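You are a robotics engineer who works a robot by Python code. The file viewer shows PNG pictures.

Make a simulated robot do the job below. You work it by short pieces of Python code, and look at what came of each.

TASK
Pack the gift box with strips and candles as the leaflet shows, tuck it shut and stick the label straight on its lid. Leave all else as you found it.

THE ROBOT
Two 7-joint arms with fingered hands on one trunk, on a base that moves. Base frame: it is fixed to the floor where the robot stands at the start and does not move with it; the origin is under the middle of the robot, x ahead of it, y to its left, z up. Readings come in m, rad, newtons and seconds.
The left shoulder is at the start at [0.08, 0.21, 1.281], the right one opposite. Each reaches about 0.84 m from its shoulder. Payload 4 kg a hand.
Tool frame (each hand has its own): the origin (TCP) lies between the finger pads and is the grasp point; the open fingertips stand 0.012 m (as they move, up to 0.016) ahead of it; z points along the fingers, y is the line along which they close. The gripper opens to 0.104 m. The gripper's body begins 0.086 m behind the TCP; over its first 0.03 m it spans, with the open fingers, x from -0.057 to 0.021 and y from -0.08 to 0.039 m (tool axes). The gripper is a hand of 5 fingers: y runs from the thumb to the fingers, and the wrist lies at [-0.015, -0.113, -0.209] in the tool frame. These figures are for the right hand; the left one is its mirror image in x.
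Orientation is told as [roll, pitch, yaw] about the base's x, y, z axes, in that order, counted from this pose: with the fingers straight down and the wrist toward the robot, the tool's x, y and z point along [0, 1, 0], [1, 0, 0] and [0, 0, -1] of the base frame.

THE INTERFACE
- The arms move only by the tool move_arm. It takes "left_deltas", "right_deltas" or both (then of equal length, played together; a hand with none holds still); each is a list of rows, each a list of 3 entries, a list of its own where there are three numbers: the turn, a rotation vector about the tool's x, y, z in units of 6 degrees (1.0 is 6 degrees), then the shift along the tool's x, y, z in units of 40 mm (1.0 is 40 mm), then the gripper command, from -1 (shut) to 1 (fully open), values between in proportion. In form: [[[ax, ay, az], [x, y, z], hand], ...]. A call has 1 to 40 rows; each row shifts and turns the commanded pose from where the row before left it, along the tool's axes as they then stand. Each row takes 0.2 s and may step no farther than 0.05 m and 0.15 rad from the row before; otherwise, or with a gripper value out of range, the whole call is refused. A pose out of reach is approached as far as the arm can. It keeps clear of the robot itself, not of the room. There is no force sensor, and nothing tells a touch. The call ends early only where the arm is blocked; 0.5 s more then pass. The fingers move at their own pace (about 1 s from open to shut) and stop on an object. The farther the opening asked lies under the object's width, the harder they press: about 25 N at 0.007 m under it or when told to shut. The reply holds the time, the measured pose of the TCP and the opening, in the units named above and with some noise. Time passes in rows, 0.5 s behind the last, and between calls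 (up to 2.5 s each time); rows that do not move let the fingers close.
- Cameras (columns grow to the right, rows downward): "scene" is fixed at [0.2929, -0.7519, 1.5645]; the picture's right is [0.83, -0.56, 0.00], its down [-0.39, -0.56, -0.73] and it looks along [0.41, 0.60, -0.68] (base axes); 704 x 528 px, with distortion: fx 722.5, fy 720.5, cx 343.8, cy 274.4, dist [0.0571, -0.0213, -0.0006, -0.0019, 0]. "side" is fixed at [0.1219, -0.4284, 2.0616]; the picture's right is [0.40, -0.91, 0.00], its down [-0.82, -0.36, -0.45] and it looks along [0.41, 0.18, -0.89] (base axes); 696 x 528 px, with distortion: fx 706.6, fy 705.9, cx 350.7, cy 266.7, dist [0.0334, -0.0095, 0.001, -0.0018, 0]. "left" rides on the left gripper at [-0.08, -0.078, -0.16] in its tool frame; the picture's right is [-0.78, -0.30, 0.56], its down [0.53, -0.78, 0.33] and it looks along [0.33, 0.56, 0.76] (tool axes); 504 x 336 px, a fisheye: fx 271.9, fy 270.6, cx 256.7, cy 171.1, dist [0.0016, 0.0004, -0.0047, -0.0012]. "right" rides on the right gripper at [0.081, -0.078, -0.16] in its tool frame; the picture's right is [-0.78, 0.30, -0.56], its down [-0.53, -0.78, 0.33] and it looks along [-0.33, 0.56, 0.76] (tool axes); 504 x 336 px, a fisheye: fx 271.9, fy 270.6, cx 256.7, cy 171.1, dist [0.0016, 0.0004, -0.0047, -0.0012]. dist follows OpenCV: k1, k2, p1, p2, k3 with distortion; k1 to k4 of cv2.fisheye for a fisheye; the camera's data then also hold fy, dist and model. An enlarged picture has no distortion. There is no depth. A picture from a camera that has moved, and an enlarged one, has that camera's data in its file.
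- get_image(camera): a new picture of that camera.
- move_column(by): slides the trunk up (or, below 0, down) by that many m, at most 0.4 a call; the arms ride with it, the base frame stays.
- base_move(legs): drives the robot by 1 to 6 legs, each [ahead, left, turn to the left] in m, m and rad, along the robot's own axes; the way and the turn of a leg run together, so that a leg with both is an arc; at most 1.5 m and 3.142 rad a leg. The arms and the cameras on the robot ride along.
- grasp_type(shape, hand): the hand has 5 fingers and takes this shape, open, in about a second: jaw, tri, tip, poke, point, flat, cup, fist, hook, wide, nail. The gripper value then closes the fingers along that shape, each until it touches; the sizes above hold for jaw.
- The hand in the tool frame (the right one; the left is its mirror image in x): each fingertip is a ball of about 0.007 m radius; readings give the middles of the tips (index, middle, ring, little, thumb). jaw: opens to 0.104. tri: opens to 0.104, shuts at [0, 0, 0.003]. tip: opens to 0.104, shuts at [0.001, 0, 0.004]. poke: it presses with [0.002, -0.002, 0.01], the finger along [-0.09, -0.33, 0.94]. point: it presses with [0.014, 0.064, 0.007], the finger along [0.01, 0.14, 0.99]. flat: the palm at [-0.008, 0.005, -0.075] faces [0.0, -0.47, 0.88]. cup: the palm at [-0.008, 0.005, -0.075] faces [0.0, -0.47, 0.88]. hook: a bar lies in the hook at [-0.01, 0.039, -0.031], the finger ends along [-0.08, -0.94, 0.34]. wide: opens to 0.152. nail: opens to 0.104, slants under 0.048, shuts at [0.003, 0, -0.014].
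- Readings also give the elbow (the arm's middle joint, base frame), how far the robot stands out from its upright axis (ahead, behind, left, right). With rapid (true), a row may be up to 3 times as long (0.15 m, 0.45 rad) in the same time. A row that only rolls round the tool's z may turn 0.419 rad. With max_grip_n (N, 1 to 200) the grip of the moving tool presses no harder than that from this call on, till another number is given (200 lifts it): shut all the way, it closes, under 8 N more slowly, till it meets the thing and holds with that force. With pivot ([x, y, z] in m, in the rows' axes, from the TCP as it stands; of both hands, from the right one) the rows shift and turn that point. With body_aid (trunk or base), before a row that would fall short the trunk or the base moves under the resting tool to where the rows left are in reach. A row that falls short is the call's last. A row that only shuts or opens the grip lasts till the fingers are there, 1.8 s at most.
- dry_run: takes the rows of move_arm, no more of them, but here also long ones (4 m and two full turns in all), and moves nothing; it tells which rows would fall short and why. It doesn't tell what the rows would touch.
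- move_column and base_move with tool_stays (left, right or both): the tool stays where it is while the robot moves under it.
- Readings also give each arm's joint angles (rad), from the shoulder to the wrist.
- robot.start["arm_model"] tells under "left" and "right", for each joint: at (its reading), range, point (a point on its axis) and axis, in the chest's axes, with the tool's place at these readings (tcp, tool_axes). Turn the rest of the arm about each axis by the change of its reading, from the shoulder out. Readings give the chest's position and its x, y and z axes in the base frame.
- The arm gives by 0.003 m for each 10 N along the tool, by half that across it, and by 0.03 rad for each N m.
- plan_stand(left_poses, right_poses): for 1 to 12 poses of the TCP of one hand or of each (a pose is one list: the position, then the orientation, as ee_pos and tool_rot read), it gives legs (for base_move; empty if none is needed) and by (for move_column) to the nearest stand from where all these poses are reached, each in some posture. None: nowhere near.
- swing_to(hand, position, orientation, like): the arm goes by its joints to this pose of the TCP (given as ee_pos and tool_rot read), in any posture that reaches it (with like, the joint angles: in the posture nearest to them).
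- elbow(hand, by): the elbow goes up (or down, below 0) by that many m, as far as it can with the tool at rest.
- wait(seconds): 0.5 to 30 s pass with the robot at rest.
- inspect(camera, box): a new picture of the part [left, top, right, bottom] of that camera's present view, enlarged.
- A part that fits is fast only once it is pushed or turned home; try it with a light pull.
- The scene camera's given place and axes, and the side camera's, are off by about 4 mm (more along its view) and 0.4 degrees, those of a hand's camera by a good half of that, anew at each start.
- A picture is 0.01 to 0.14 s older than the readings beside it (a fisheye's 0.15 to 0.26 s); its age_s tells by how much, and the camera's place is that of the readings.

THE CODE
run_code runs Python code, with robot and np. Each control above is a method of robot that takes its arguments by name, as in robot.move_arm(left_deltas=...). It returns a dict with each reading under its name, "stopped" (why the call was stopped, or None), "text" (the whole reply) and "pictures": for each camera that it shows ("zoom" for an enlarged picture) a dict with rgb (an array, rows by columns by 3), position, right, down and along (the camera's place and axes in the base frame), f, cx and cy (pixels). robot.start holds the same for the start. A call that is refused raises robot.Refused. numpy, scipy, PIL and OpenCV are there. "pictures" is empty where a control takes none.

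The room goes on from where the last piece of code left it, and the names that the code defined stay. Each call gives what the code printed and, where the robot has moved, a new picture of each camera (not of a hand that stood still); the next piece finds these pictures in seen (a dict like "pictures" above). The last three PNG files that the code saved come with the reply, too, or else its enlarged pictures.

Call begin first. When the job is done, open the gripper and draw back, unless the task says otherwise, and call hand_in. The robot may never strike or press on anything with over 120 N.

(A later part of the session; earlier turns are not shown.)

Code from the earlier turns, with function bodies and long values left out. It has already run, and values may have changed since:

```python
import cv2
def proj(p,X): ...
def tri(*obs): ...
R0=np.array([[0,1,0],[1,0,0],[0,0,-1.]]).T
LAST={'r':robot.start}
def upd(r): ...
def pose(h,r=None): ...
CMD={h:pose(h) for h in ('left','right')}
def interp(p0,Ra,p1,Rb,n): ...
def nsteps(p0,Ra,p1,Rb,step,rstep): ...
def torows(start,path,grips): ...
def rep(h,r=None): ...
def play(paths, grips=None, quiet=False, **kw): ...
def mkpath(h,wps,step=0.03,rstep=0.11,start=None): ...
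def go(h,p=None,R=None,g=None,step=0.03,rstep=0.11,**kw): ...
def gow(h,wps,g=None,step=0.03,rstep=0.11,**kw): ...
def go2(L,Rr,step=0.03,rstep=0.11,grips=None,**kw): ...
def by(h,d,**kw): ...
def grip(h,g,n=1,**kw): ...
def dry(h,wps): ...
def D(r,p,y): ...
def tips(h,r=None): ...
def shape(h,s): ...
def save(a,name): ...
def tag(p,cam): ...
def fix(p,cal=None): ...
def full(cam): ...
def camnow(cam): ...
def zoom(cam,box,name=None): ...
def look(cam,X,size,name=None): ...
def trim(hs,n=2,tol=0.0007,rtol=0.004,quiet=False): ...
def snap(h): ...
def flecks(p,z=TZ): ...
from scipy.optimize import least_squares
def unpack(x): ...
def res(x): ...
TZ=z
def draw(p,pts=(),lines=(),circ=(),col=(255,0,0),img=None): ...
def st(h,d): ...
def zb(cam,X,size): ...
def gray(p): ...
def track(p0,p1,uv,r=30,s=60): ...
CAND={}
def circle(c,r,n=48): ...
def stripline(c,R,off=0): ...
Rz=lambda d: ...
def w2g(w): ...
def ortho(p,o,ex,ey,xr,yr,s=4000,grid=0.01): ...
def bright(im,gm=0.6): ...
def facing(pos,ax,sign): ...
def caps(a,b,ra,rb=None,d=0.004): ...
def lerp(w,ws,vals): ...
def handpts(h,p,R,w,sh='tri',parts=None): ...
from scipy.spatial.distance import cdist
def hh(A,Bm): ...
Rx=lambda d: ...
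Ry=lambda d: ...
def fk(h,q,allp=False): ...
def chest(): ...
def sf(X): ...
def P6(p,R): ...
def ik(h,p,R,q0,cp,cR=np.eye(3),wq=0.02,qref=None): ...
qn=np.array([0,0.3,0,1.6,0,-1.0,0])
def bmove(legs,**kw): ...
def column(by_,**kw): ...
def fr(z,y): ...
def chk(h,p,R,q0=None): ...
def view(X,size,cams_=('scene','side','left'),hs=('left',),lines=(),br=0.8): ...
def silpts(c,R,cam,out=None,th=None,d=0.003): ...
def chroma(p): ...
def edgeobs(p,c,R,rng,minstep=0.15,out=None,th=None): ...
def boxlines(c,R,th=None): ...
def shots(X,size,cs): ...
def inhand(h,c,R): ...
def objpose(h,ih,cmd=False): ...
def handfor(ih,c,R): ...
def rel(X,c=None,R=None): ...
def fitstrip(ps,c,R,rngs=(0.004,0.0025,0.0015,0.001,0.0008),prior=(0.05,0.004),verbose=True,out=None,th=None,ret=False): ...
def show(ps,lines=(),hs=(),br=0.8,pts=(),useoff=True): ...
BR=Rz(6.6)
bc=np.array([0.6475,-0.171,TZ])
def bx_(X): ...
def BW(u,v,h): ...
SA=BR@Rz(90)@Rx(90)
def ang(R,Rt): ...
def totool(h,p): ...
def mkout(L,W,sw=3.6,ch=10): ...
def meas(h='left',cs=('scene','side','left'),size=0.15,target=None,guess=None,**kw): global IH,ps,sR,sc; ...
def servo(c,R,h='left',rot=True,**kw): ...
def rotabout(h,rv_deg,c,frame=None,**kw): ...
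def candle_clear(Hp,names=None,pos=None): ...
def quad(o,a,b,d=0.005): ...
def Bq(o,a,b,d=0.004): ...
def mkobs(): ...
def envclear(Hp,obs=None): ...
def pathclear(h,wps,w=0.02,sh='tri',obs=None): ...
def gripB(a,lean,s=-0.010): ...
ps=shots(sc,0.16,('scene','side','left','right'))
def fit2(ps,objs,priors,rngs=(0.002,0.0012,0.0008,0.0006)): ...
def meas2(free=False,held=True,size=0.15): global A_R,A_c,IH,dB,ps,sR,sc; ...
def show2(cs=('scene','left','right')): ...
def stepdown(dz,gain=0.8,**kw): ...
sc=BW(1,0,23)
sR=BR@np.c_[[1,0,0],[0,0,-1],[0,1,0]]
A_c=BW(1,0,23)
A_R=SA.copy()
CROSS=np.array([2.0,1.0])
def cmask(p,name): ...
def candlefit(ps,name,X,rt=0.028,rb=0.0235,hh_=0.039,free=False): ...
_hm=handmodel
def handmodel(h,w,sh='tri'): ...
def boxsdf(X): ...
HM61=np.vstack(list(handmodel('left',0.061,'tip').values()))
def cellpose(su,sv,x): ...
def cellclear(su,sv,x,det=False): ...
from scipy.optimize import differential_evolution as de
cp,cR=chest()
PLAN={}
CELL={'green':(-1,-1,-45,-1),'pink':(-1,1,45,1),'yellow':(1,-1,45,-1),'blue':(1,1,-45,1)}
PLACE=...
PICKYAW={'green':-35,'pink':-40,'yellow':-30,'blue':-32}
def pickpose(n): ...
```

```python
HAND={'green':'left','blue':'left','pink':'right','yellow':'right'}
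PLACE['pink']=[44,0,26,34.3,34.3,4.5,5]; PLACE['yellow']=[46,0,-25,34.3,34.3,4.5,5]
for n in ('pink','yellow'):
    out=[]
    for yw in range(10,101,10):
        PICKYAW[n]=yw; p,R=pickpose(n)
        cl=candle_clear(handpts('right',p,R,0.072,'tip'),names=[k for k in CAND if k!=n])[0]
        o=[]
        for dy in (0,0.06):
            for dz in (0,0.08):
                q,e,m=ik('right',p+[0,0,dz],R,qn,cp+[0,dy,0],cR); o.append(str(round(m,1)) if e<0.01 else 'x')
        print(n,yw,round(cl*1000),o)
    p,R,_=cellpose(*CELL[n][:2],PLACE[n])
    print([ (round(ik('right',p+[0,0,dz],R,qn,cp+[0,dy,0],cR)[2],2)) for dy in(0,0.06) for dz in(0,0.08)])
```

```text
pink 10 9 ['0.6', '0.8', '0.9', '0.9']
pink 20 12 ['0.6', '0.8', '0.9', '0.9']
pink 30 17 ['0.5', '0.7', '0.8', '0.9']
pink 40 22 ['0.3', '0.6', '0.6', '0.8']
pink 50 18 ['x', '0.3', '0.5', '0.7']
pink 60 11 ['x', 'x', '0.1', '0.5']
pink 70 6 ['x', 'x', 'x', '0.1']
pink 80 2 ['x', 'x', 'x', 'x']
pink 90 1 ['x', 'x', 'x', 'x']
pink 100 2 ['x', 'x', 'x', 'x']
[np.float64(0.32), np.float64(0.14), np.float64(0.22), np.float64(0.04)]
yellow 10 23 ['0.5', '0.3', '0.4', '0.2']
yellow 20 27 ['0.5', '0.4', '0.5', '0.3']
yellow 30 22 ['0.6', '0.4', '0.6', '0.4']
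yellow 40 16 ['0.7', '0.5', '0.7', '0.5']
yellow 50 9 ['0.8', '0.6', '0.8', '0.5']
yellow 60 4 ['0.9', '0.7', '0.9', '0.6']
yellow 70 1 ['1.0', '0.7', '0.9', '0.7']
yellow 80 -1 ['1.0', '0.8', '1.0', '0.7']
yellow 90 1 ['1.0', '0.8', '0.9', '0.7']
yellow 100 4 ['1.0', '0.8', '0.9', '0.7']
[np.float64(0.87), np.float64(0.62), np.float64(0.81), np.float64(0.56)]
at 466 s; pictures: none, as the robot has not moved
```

```python
PICKYAW.update(pink=35,yellow=25)
def approach(n,via=()):
    h=HAND[n]; p,R=pickpose(n)
    wp=list(via)+[(p+[0,0,0.08],R)]
    r=dry(h,wp+[(p,R)]); print('clear',pathclear(h,wp+[(p,R)],0.07,'tip'))
    if 'every row' not in r['text']: return False
    gow(h,wp,g=w2g(0.072),quiet=True); go(h,p+[0,0,0.02],step=0.015,quiet=True); trim(h,n=1,quiet=True)
    go(h,p,step=0.006,quiet=True); upd(robot.wait(seconds=0.5))
    t=tips(h)[[0,4]]; print('tips rel',np.round((t-CAND[n])*1000,1),'mid',np.round((t.mean(0)-CAND[n])*1000,1))
    global ps
    ps=shots(CAND[n],0.11,('scene','side',h))
    for q in ps: save(draw(q,circ=[(x,0.007) for x in t],img=draw(q,lines=[circle(CAND[n],0.0284)],col=(0,255,0),img=bright(q['rgb'],0.8))),q['cam']+'.png')
    return True
approach('green')
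```

```text
every row is in reach
left fingertips at the last pose, as now bent (base frame): [[0.776, 0.177, 0.88], [0.762, 0.224, 0.922], [0.77, 0.24, 0.922], [0.777, 0.252, 0.922], [0.721, 0.216, 0.881]]
clear (0.0339, 'table', 'thumb')
tips rel [[ 33.5 -25.6  -2.9]
 [-38.1  24.8  -3.7]] mid [-2.3 -0.4 -3.3]
at 473 s; pictures: scene, left, side, scene.png, side.png, left.png
```

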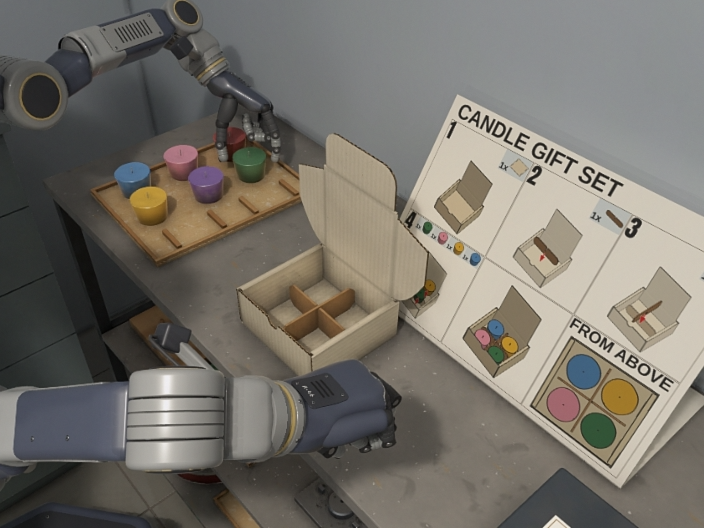

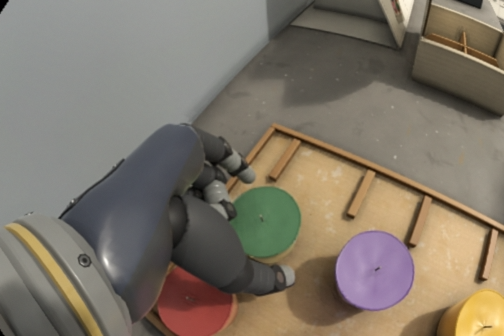

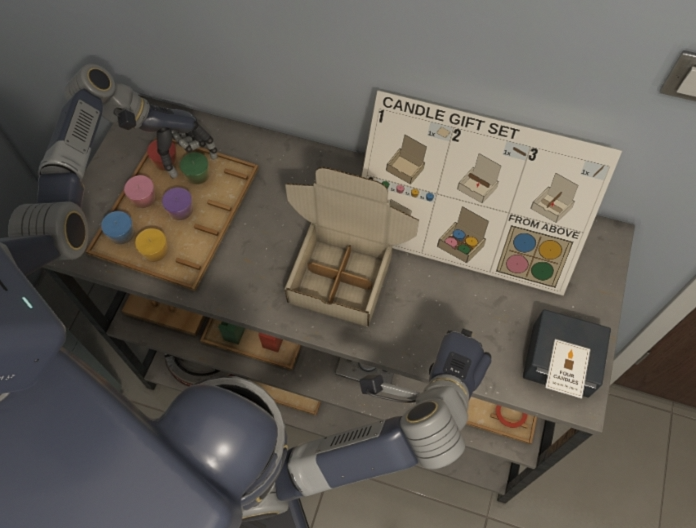

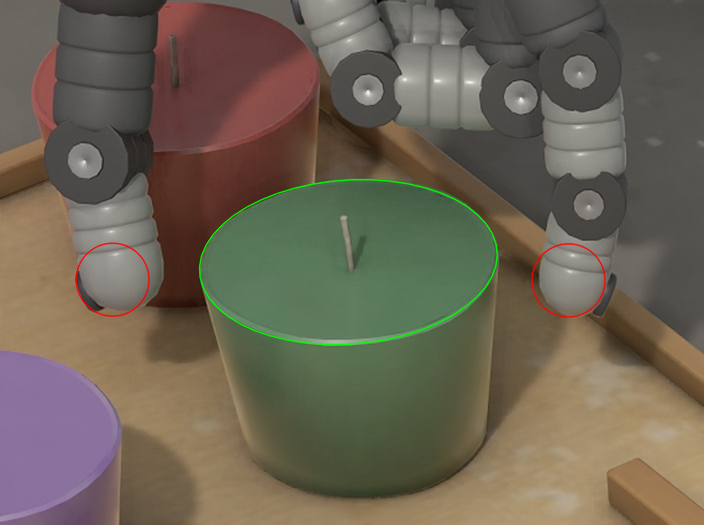

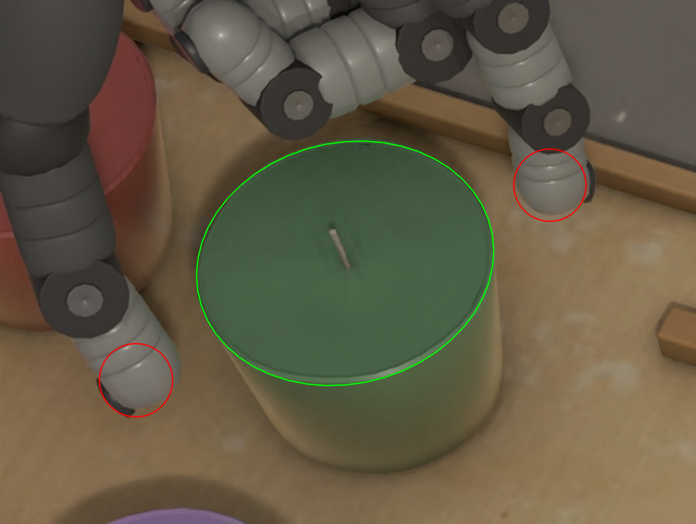

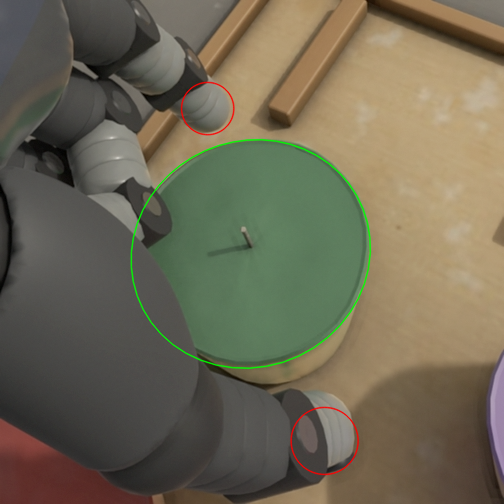

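```python
def topfit(ps,name,X,verbose=True):
    X=np.array(X,float); X0=X.copy(); data=[]
    for p in ps:
        m=cmask(p,name).astype(np.uint8); m=cv2.morphologyEx(m,cv2.MORPH_OPEN,np.ones((3,3),np.uint8))
        cs=[c[:,0] for c in cv2.findContours(m,cv2.RETR_EXTERNAL,cv2.CHAIN_APPROX_NONE)[0] if len(c)>80]
        if cs: data.append((p,np.vstack(cs)[::3].astype(float)))
    for rng in (0.006,0.003,0.0015,0.0008):
        sel=[]
        for p,cs in data:
            ppm=p['f']/((X-p['position'])@p['along']); C=circle(X,0.0284,360); q=proj(p,C); j=cdist(cs,q).argmin(1); d=np.linalg.norm(cs-q[j],axis=1)
            nrm=(C-X)/0.0284; vw=p['position']-C; vw/=np.linalg.norm(vw,axis=1)[:,None]; far=((nrm+[0,0,-0.1])*vw).sum(1)<0
            H,W=p['rgb'].shape[:2]; ok=(d<rng*ppm)&far[j]&(cs.min(1)>2)&(cs[:,0]<W-3)&(cs[:,1]<H-3)
            t=q[(j+1)%360]-q[(j-1)%360]; n=np.c_[t[:,1],-t[:,0]]/np.linalg.norm(t,axis=1)[:,None]; n*=np.sign(((q[j]-q.mean(0))*n).sum(1))[:,None]
            sel.append((p,cs[ok]+0.5*n[ok],C[j[ok]]-X,n[ok],ppm))
        k=len(sel); sg=np.array([0.0003 if s[0]['cam'] in('scene','side') else 0.0012 for s in sel])
        def f(x):
            o=np.concatenate([((proj(p,c+X+x[:3]+x[3+3*i:6+3*i])-u)*n).sum(1)/ppm/0.0003 for i,(p,u,c,n,ppm) in enumerate(sel) if len(u)])
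            kk=max(1,rng/0.001); o=np.sign(o)*kk*np.sqrt(np.log1p((o/kk)**2))*0.4
            return np.r_[o,(X+x[:3]-X0)/0.004,(x[3:].reshape(k,3)/sg[:,None]).ravel()]
        s=least_squares(f,np.zeros(3+3*k),x_scale=0.001); X=X+s.x[:3]
    for i,s_ in enumerate(sel): s_[0]['off']=s.x[3+3*i:6+3*i]
    if verbose: print(name,'top',X,'box',bx_(X),[(s_[0]['cam'],len(s_[1])) for s_ in sel])
    return X
def cmeas(n,X=None,size=0.11,cs=None):
    global ps,CT,CIH
    h=HAND[n]; upd(robot.wait(seconds=0.6)); p,R=pose(h)
    g=p+R@CIH if X is None else X
    ps=shots(g,size,cs or ('scene','side',h)); CT=topfit(ps,n,g); CIH=R.T@(CT-p)
    print('  tips rel top',np.round((tips(h)[[0,4]]-CT)*1000,1).tolist(),'w',LAST['r'][h+'_gripper_width'])
def cshow(): show(ps,[circle(CT,0.0284),circle(CT-[0,0,0.04],0.024)])
def pick(n,nudge):
    h=HAND[n]; by(h,np.array(nudge)/1000,quiet=True)
    grip(h,w2g(0.061),n=3,quiet=True); grip(h,-1,max_grip_n=7,quiet=True); upd(robot.wait(seconds=0.6)); print('w',LAST['r'][h+'_gripper_width'])
    by(h,[0,0,0.012],step=0.003,quiet=True); cmeas(n,CAND[n]+[0,0,0.012]); cshow()
pick('green',[1.3,0.3,-1.5])
```

```text
w 0.0508
green top [0.7494 0.1955 0.8984] box [143.3 352.4  58.7] [('scene', 114), ('side', 135), ('left', 84)]
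  tips rel top [[26.5, -18.2, -5.6], [-28.4, 19.3, -4.3]] w 0.0509
at 479 s; pictures: scene, left, side, scene.png, side.png, left.png
```

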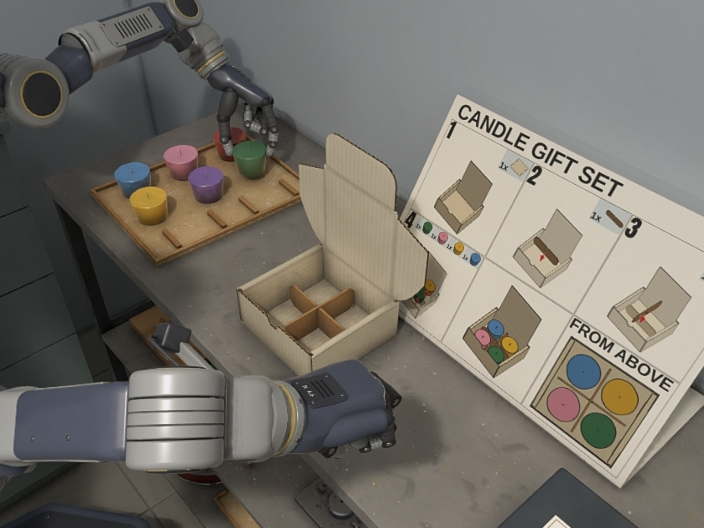

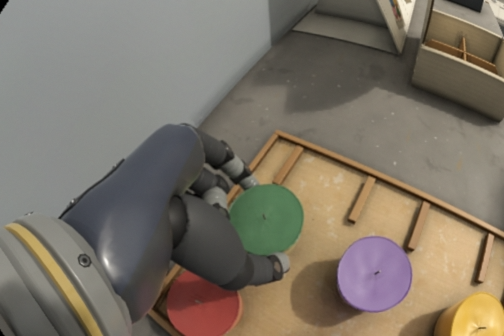

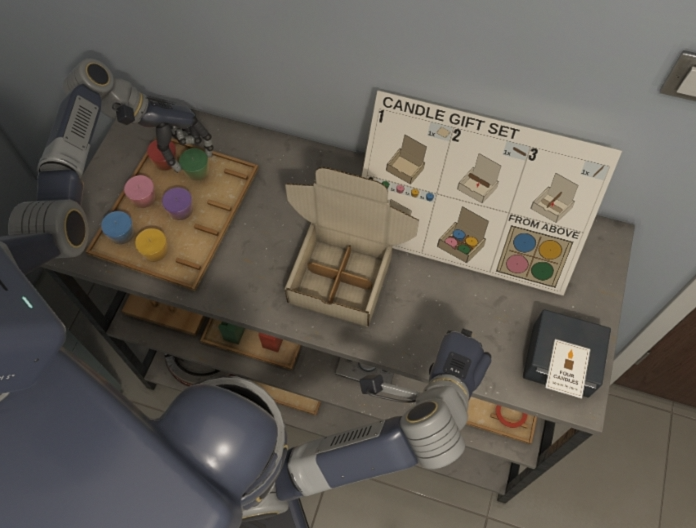

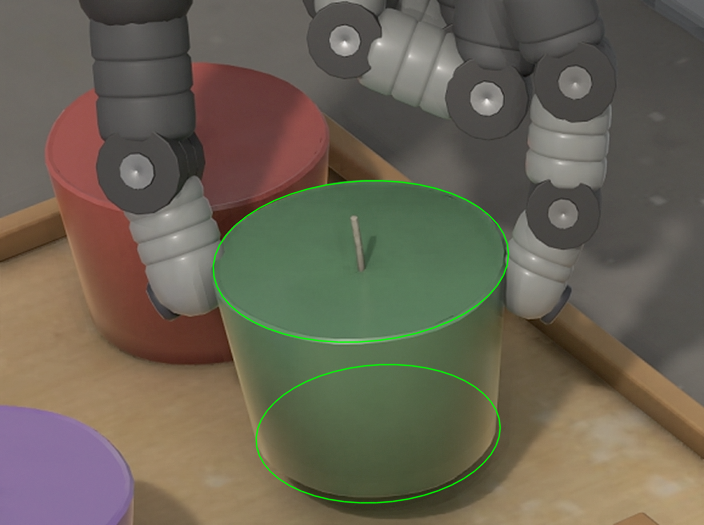

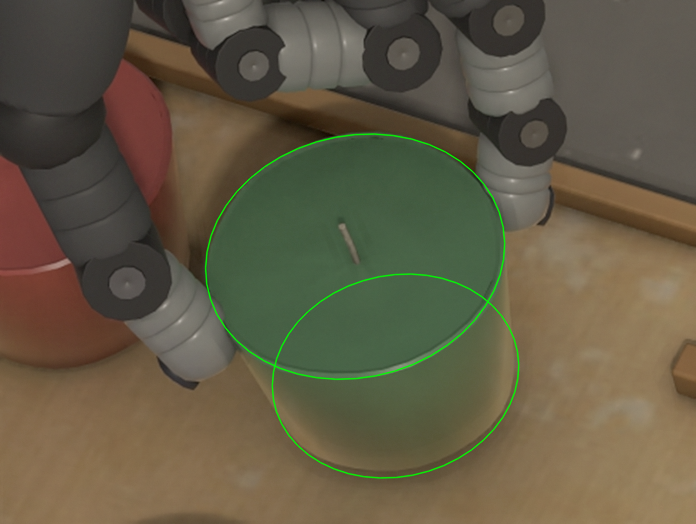

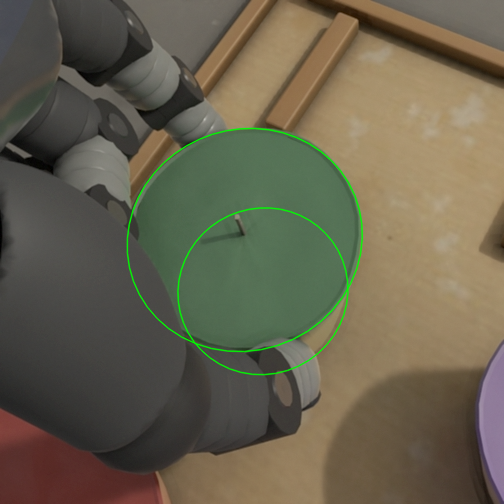

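```python
def carry(n,via):
    h=HAND[n]; p,R,top=cellpose(*CELL[n][:2],PLACE[n]); hi=top.copy(); hi[2]=0.965
    wp=[(CMD[h][0]*[1,1,0]+[0,0,0.968],None)]+[(v,None) for v in via]+[(hi-R@CIH,R)]
    r=dry(h,wp+[(top-R@CIH,R)]); print('clear',pathclear(h,wp,0.052,'tip'))
    if 'every row' not in r['text']: return False
    gow(h,wp,step=0.018,rstep=0.06,quiet=True); cmeas(n)
    for hh_ in (85,62):
        t=top.copy(); t[2]=TZ+hh_/1000; by(h,t-CT,step=0.008,quiet=True); cmeas(n)
    print('target',bx_(top)); cshow(); return True
carry('green',[[0.63,0.06,0.968],[0.59,-0.10,0.968]])
```

```text
every row is in reach
left fingertips at the last pose, as now bent (base frame): [[0.642, -0.229, 0.883], [0.637, -0.18, 0.936], [0.646, -0.165, 0.935], [0.653, -0.154, 0.934], [0.59, -0.189, 0.884]]
clear (0.0204, 'lid', 'palm')
green top [ 0.62   -0.2101  0.9648] box [-31.8 -35.7 125.1] [('scene', 119), ('side', 152), ('left', 60)]
  tips rel top [[25.1, -18.2, -6.3], [-26.0, 21.4, -4.6]] w 0.0504
green top [ 0.6171 -0.2083  0.9247] box [-34.5 -33.6  85. ] [('scene', 121), ('side', 155), ('left', 107)]
  tips rel top [[25.6, -18.2, -5.4], [-25.5, 21.4, -3.7]] w 0.0504
green top [ 0.6197 -0.206   0.9014] box [-31.6 -31.6  61.7] [('scene', 123), ('side', 151), ('left', 89)]
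  tips rel top [[25.1, -18.6, -4.9], [-25.9, 21.0, -3.3]] w 0.0504
target [-32.3 -33.3  48. ]
at 491 s; pictures: scene, left, side, scene.png, side.png, left.png
```

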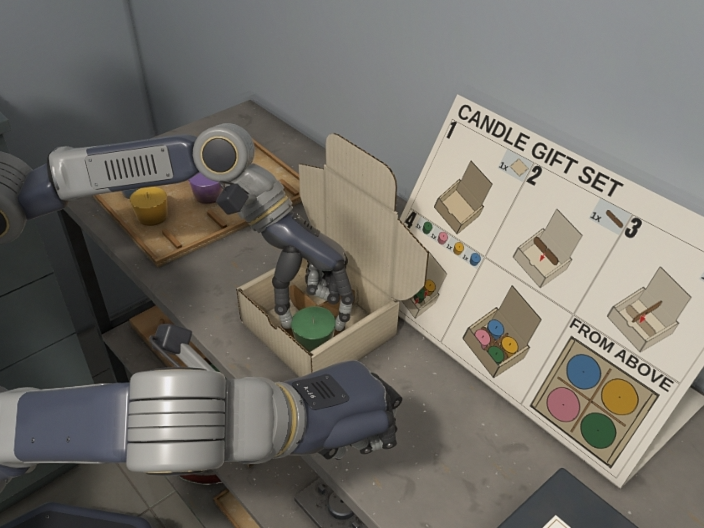

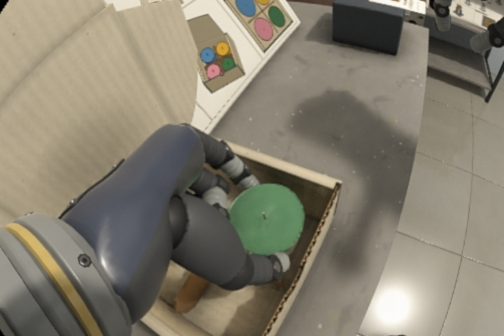

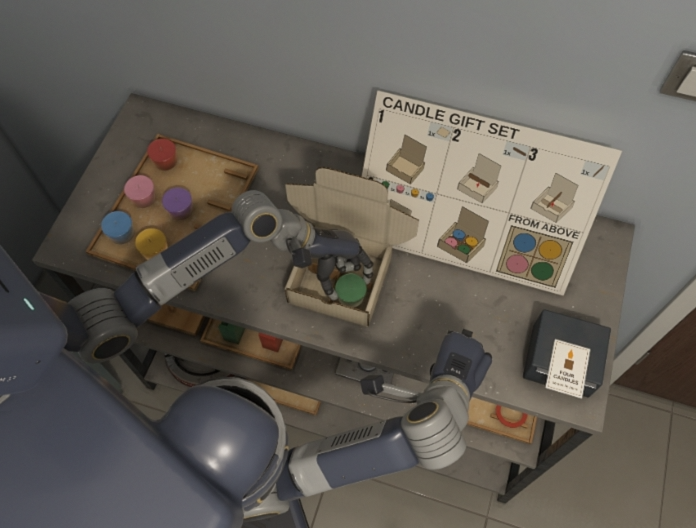

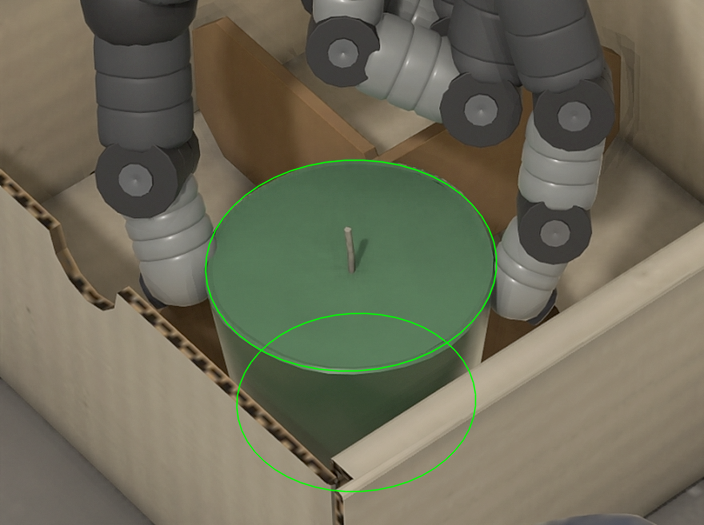

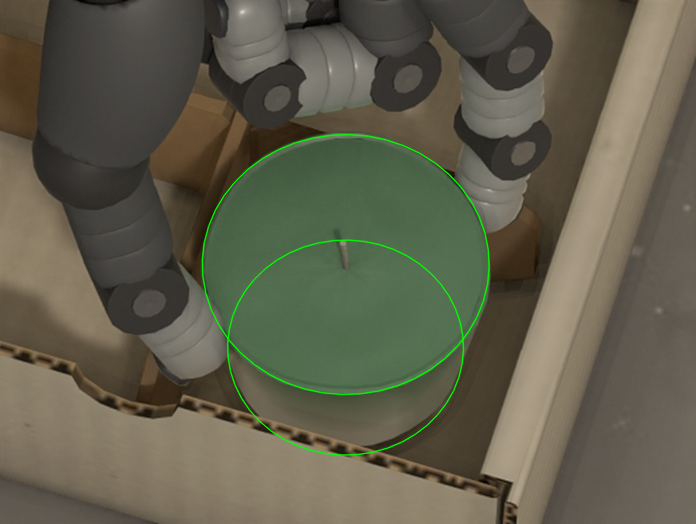

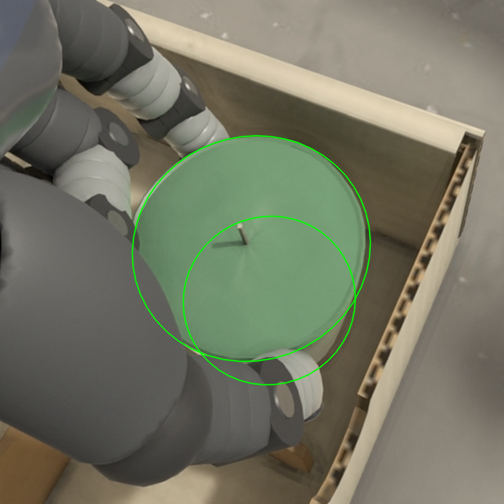

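```python
def place(n,hh_=44.5,wrel=0.0585):
    h=HAND[n]; p,R,top=cellpose(*CELL[n][:2],PLACE[n])
    t=top.copy(); t[2]=TZ+0.052; by(h,t-CT,step=0.004,quiet=True); cmeas(n)
    t[2]=TZ+hh_/1000; by(h,(t-CT)*[0.6,0.6,1],step=0.003,quiet=True); cmeas(n)
    grip(h,w2g(wrel),n=4,quiet=True); cmeas(n,CT)
    by(h,[0,0,0.015],step=0.003,quiet=True); cmeas(n,CT)
    if bx_(CT)[2]<46:
        by(h,[0,0,0.035],step=0.01,quiet=True); by(h,[-0.01,0,0.04],step=0.02,quiet=True); cmeas(n,CT,size=0.2)
    cshow(); return CT.copy()
INBOX={}
INBOX['green']=place('green')
```

```text
green top [ 0.6185 -0.2081  0.8922] box [-33.1 -33.5  52.5] [('scene', 124), ('side', 155), ('left', 61)]
  tips rel top [[26.0, -18.6, -4.7], [-25.1, 21.0, -3.1]] w 0.0504
green top [ 0.6195 -0.208   0.8842] box [-32.1 -33.5  44.5] [('scene', 123), ('side', 151), ('left', 90)]
  tips rel top [[25.4, -20.0, -7.0], [-25.3, 21.0, -6.2]] w 0.0502
green top [ 0.6192 -0.2082  0.8823] box [-32.4 -33.7  42.6] [('scene', 131), ('side', 144), ('left', 79)]
  tips rel top [[29.0, -21.9, -4.9], [-28.1, 22.4, -4.8]] w 0.059
green top [ 0.6194 -0.208   0.882 ] box [-32.1 -33.6  42.2] [('scene', 131), ('side', 148), ('left', 79)]
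  tips rel top [[28.6, -22.8, 12.0], [-28.6, 21.6, 12.2]] w 0.0589
green top [ 0.6193 -0.2081  0.8826] box [-32.3 -33.6  42.9] [('scene', 71), ('side', 84), ('left', 48)]
  tips rel top [[20.6, -22.7, 86.5], [-36.5, 21.7, 86.6]] w 0.0589
at 501 s; pictures: scene, left, side, scene.png, side.png, left.png
```

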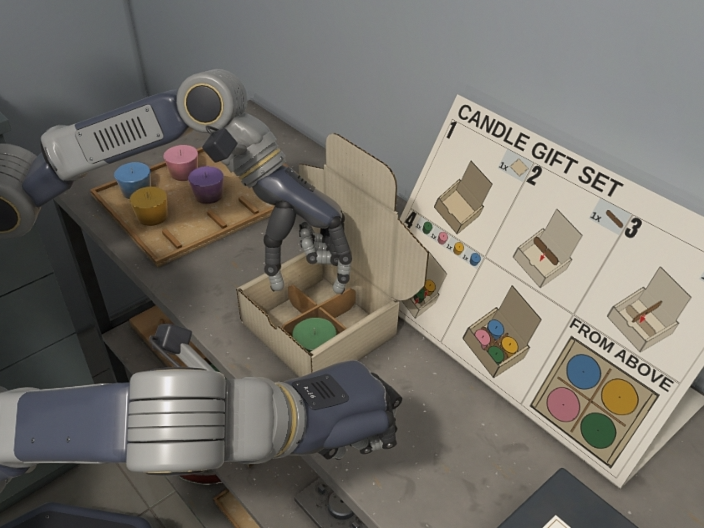

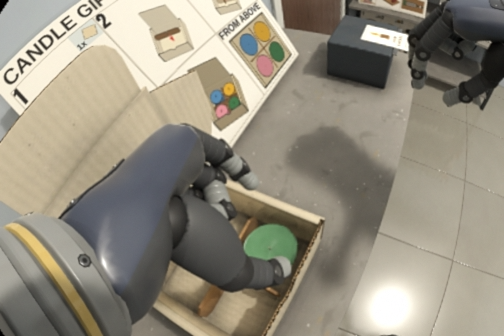

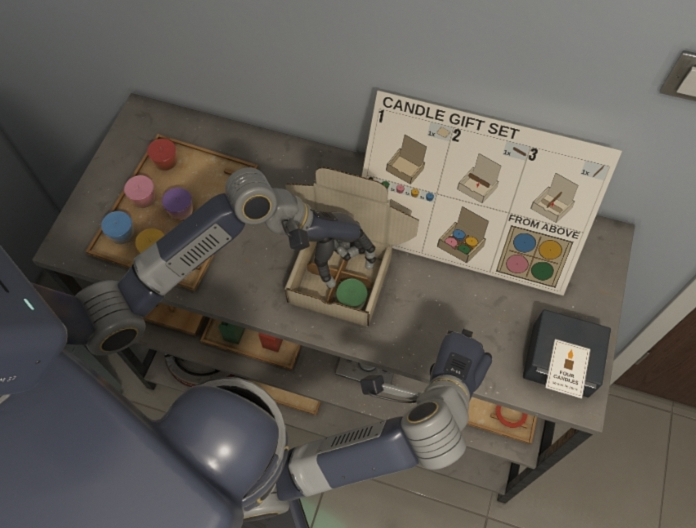

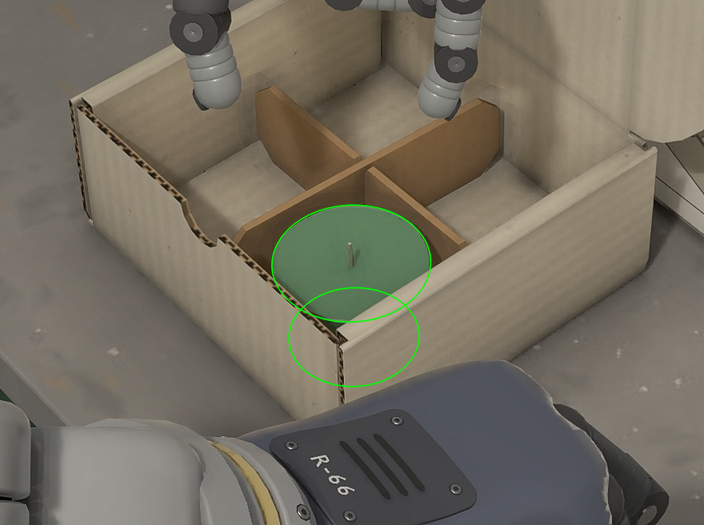

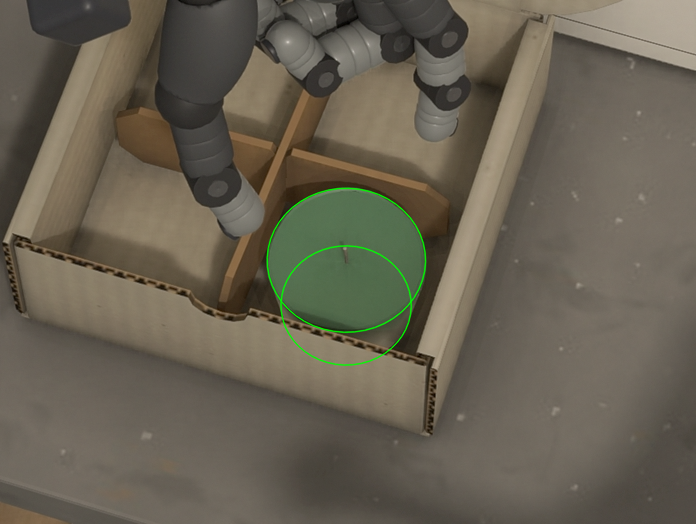

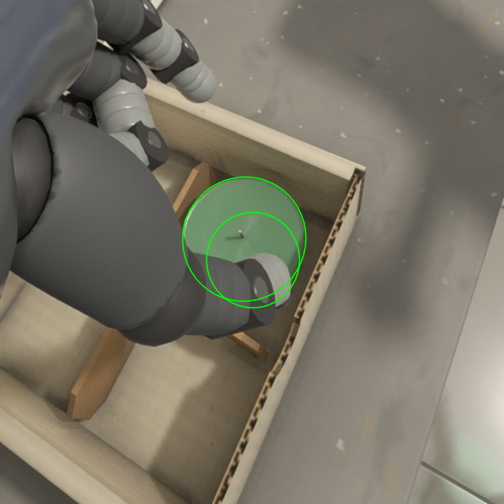

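```python
PARKL=([0.52,0.38,1.04],D(0,-25,10))
wl=[([0.58,0.0,1.02],D(-10,-10,-25)),([0.56,0.25,1.03],D(0,-20,0)),PARKL]
r=dry('left',wl); print(pathclear('left',wl,0.06,'tip'))
if 'every row' in r['text']:
    gow('left',wl); shape('right','tip')
    approach('pink',via=[([0.58,-0.25,1.03],D(10,-10,20)),([0.59,0.0,1.01],D(20,-5,30))])
```

```text
every row is in reach
left fingertips at the last pose, as now bent (base frame): [[0.555, 0.385, 1.053], [0.496, 0.384, 1.083], [0.487, 0.399, 1.089], [0.481, 0.409, 1.093], [0.489, 0.374, 1.024]]
(0.0332, 'lid', 'palm')
left pos [0.5207 0.3792 1.0429] rpy [  0.  -24.8  10. ] w 0.0589 err mm [ 0.7 -0.8  2.9] deg [-0.   0.2  0. ] q [ 0.38  0.04  0.66  2.22  0.73 -1.43 -0.66]
right tip [[0.0008, 0.0582, 0.0027], [-0.0087, -0.0049, -0.0454], [-0.0247, -0.007, -0.0564], [-0.0361, -0.0081, -0.0619], [0.0, -0.0589, 0.0022]] 0.098
every row is in reach
right fingertips at the last pose, as now bent (base frame): [[0.702, 0.302, 0.882], [0.668, 0.241, 0.92], [0.677, 0.224, 0.923], [0.683, 0.213, 0.924], [0.607, 0.233, 0.882]]
clear (0.0339, 'table', 'thumb')
tips rel [[ 36.9  24.1  -4.3]
 [-34.3 -26.5  -2.7]] mid [ 1.3 -1.2 -3.5]
at 519 s; pictures: scene, right, left, side, scene.png, side.png, right.png
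```

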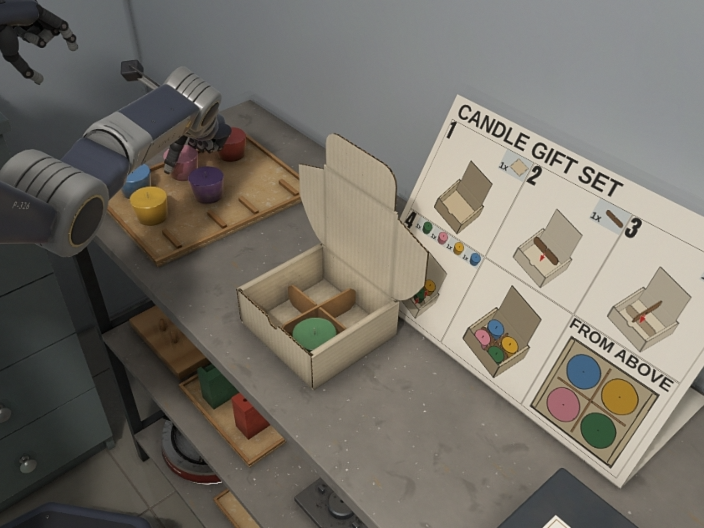

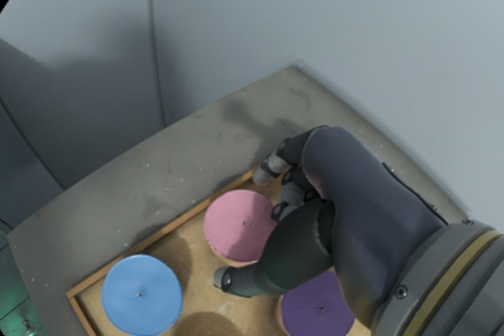

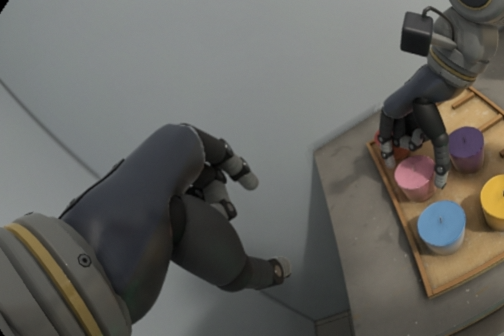

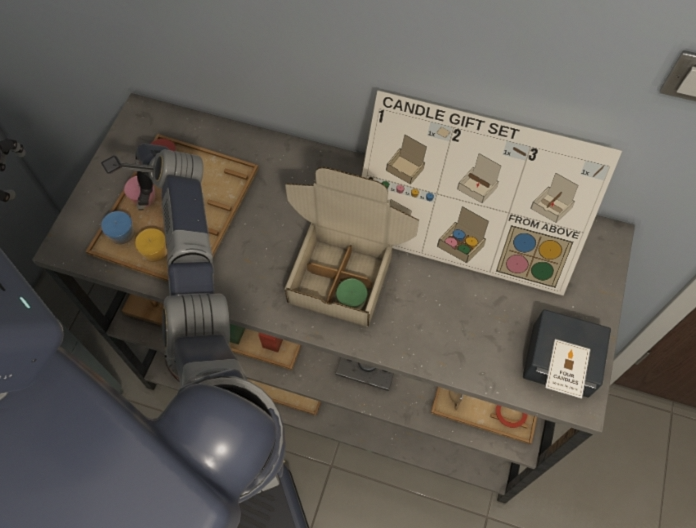

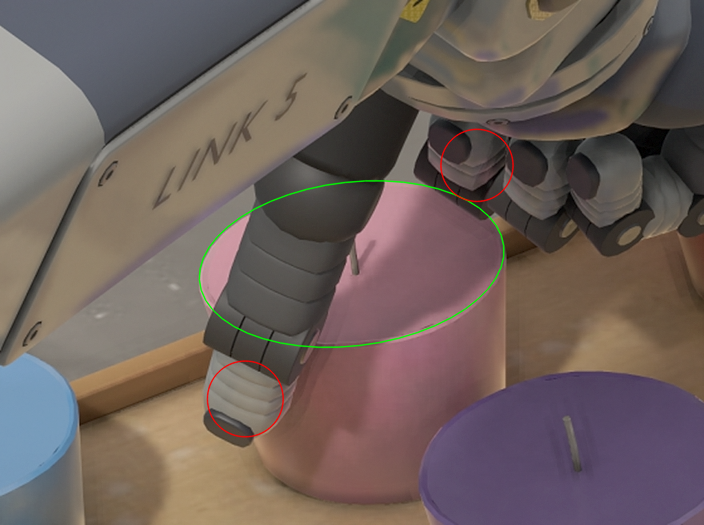

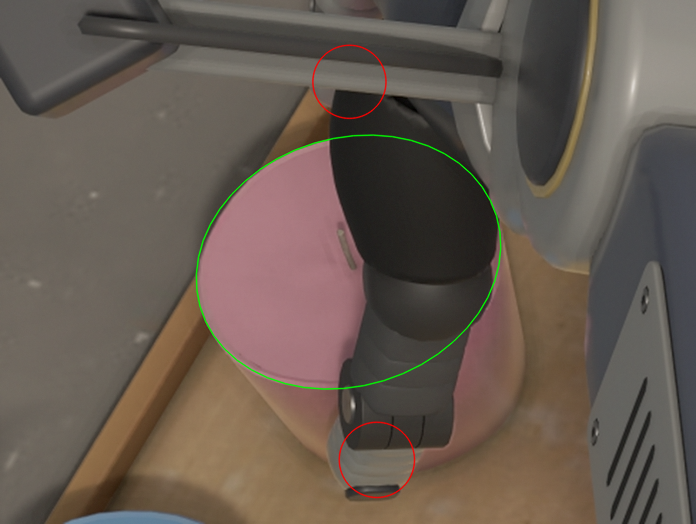

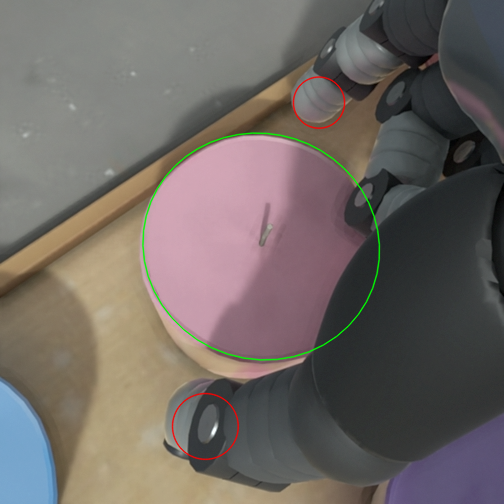

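```python
def crossmeas(cs=('scene','side')):
    global CROSS,A_c,A_R,sc,sR,ps
    ps=shots(BW(0,0,30),0.15,cs)
    (A_c,A_R),(sc,sR)=fit2(ps,[(A_c,A_R),(sc,sR)],[([0.003,0.003,0.05],[0.003,0.003,0.0002])]*2,rngs=(0.003,0.002,0.0012,0.0008))
    CROSS=np.array([bx_(A_c)[0],bx_(sc)[1]]); print('cross',CROSS,bx_(A_c),bx_(sc),ang(A_R,SA),ang(sR,BR@np.c_[[1,0,0],[0,0,-1],[0,1,0]]))
crossmeas()
pick('pink',[-1,1.2,-1.2])
```

```text
cross [2.7 1.5] [ 2.7  2.1 23.1] [ 2.4  1.5 23.7] [-0.12  0.09  0.72] [-0.08  0.03 -2.64]
w 0.0502
pink top [0.6562 0.268  0.8977] box [ 59.1 435.1  58. ] [('scene', 76), ('side', 80), ('right', 56)]
  tips rel top [[24.7, 17.9, -6.9], [-28.7, -21.1, -6.2]] w 0.0502
at 524 s; pictures: scene, right, side, scene.png, side.png, right.png
```

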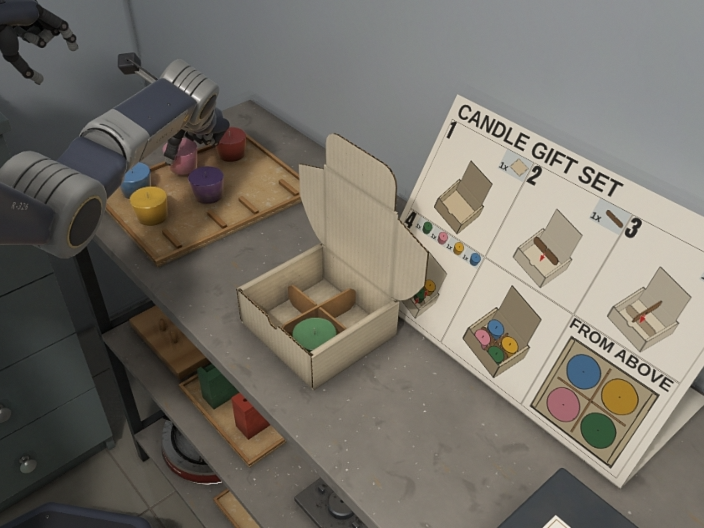

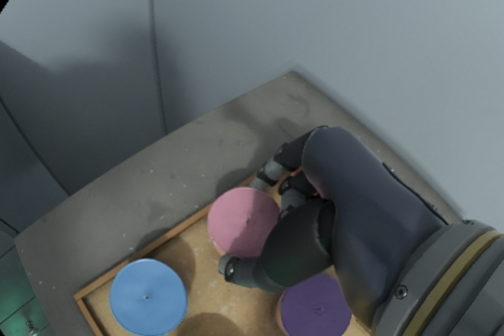

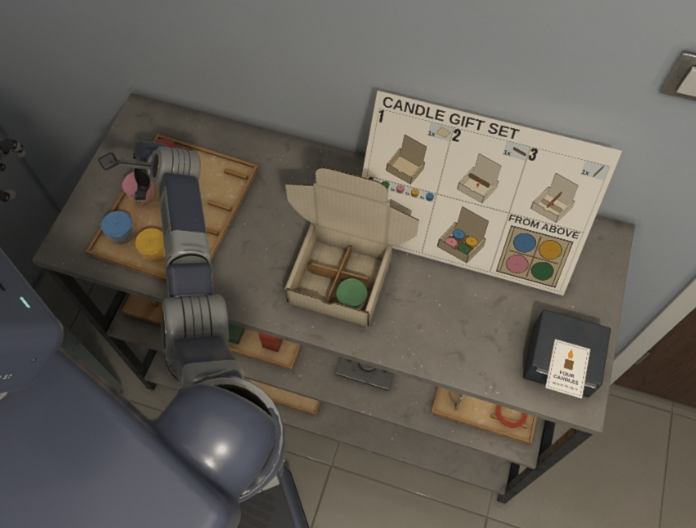

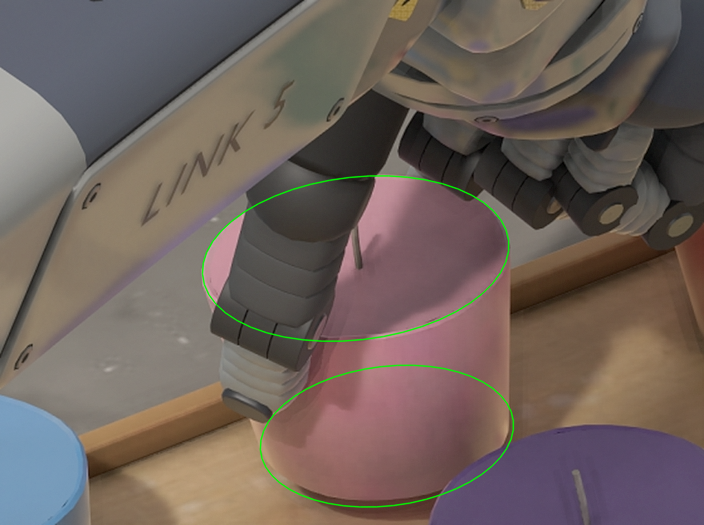

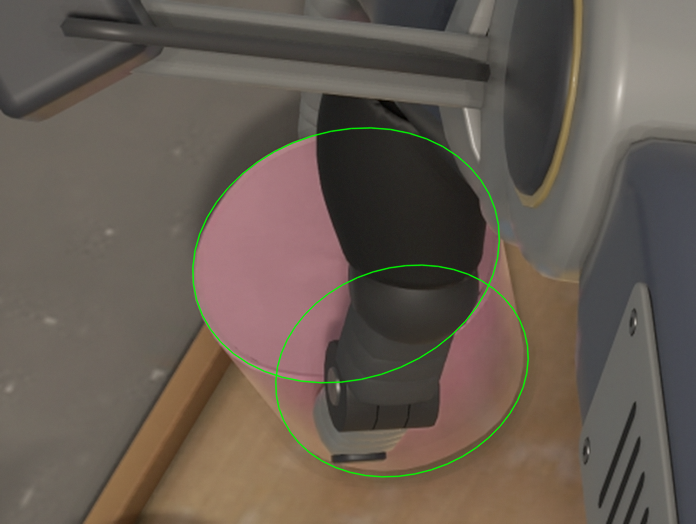

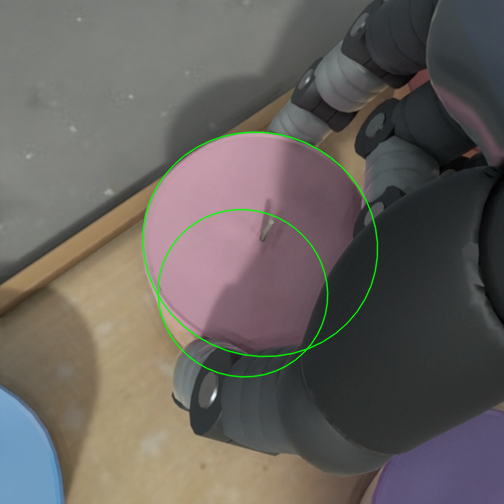

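```python
CROSS=np.array([2.2,1.2])
carry('pink',[[0.61,0.08,0.968],[0.59,-0.05,0.968]])
```

```text
every row is in reach
right fingertips at the last pose, as now bent (base frame): [[0.632, -0.116, 0.881], [0.638, -0.165, 0.934], [0.651, -0.178, 0.933], [0.659, -0.187, 0.931], [0.591, -0.167, 0.882]]
clear (0.0212, 'lid', 'palm')
pink top [ 0.6134 -0.1408  0.9646] box [-30.4  33.9 124.8] [('scene', 0), ('side', 99), ('right', 103)]
  tips rel top [[17.5, 23.5, -5.1], [-24.1, -26.1, -3.7]] w 0.0498
pink top [ 0.6122 -0.1403  0.9238] box [-31.6  34.6  84.1] [('scene', 0), ('side', 105), ('right', 52)]
  tips rel top [[16.0, 26.4, -4.9], [-24.3, -25.1, -4.4]] w 0.0498
pink top [ 0.6108 -0.1389  0.9014] box [-32.7  36.1  61.7] [('scene', 0), ('side', 108), ('right', 34)]
  tips rel top [[18.0, 26.2, -5.1], [-23.5, -26.5, -3.8]] w 0.0496
target [-32.1  35.5  48. ]
at 536 s; pictures: scene, right, side, scene.png, side.png, right.png
```

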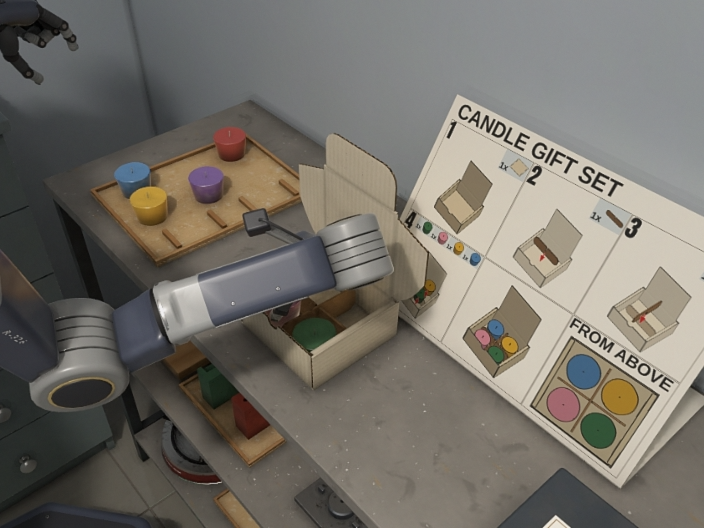

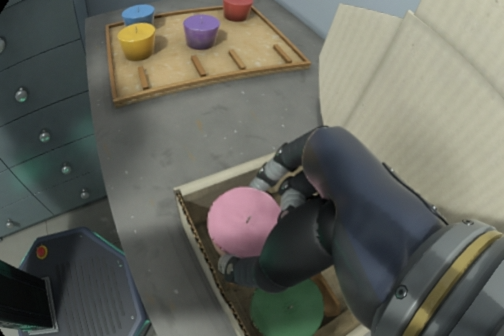

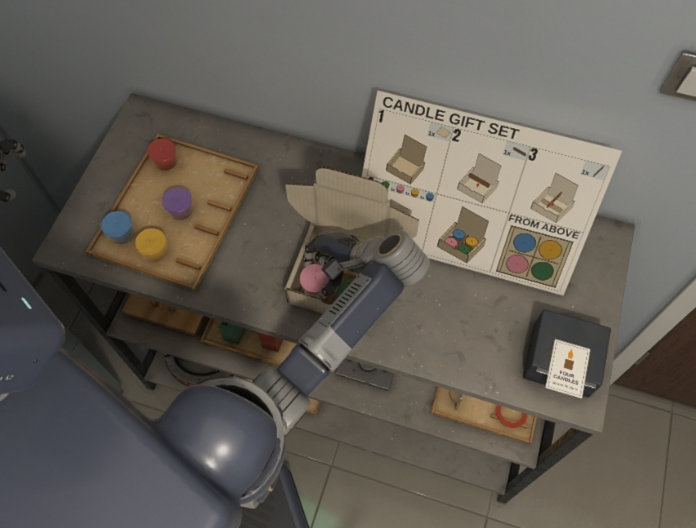

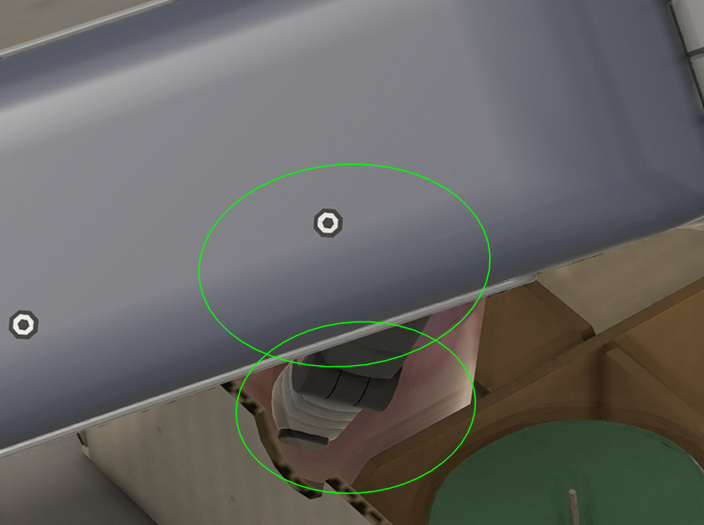

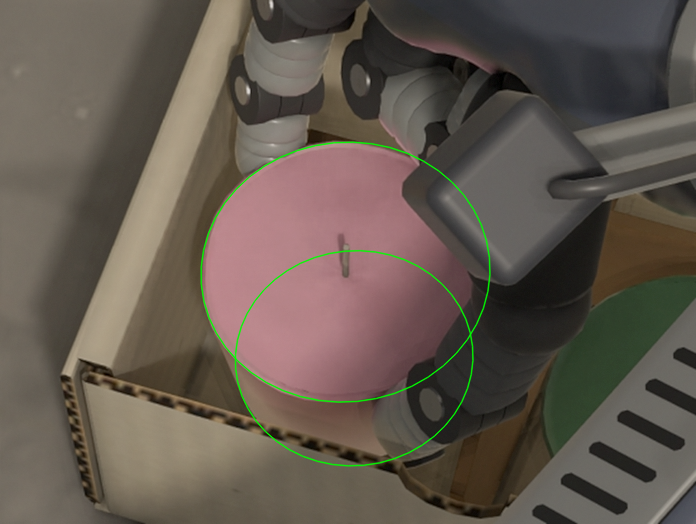

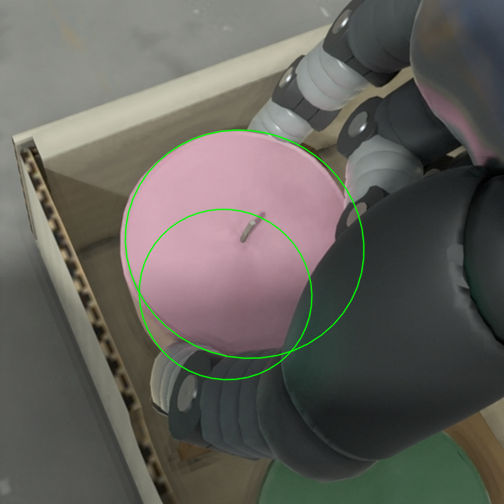

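```python
b,e1=tri((ps[1],345,276),(ps[2],243,241)); t,e2=tri((ps[1],344,243),(ps[2],263,214)); print(bx_(b),bx_(t),e1,e2)
for q in ps[1:]: save(bright(q['rgb'],0.7),q['cam']+'.png')
z=look('left',BW(-30,35,60),0.2,'left.png')
```

```text
[-36.   34.7  66.2] [-30.5  36.9  70. ] [0.0001, 0.0001] [0.0006, 0.0006]
at 536 s; pictures: side.png, right.png, left.png
```

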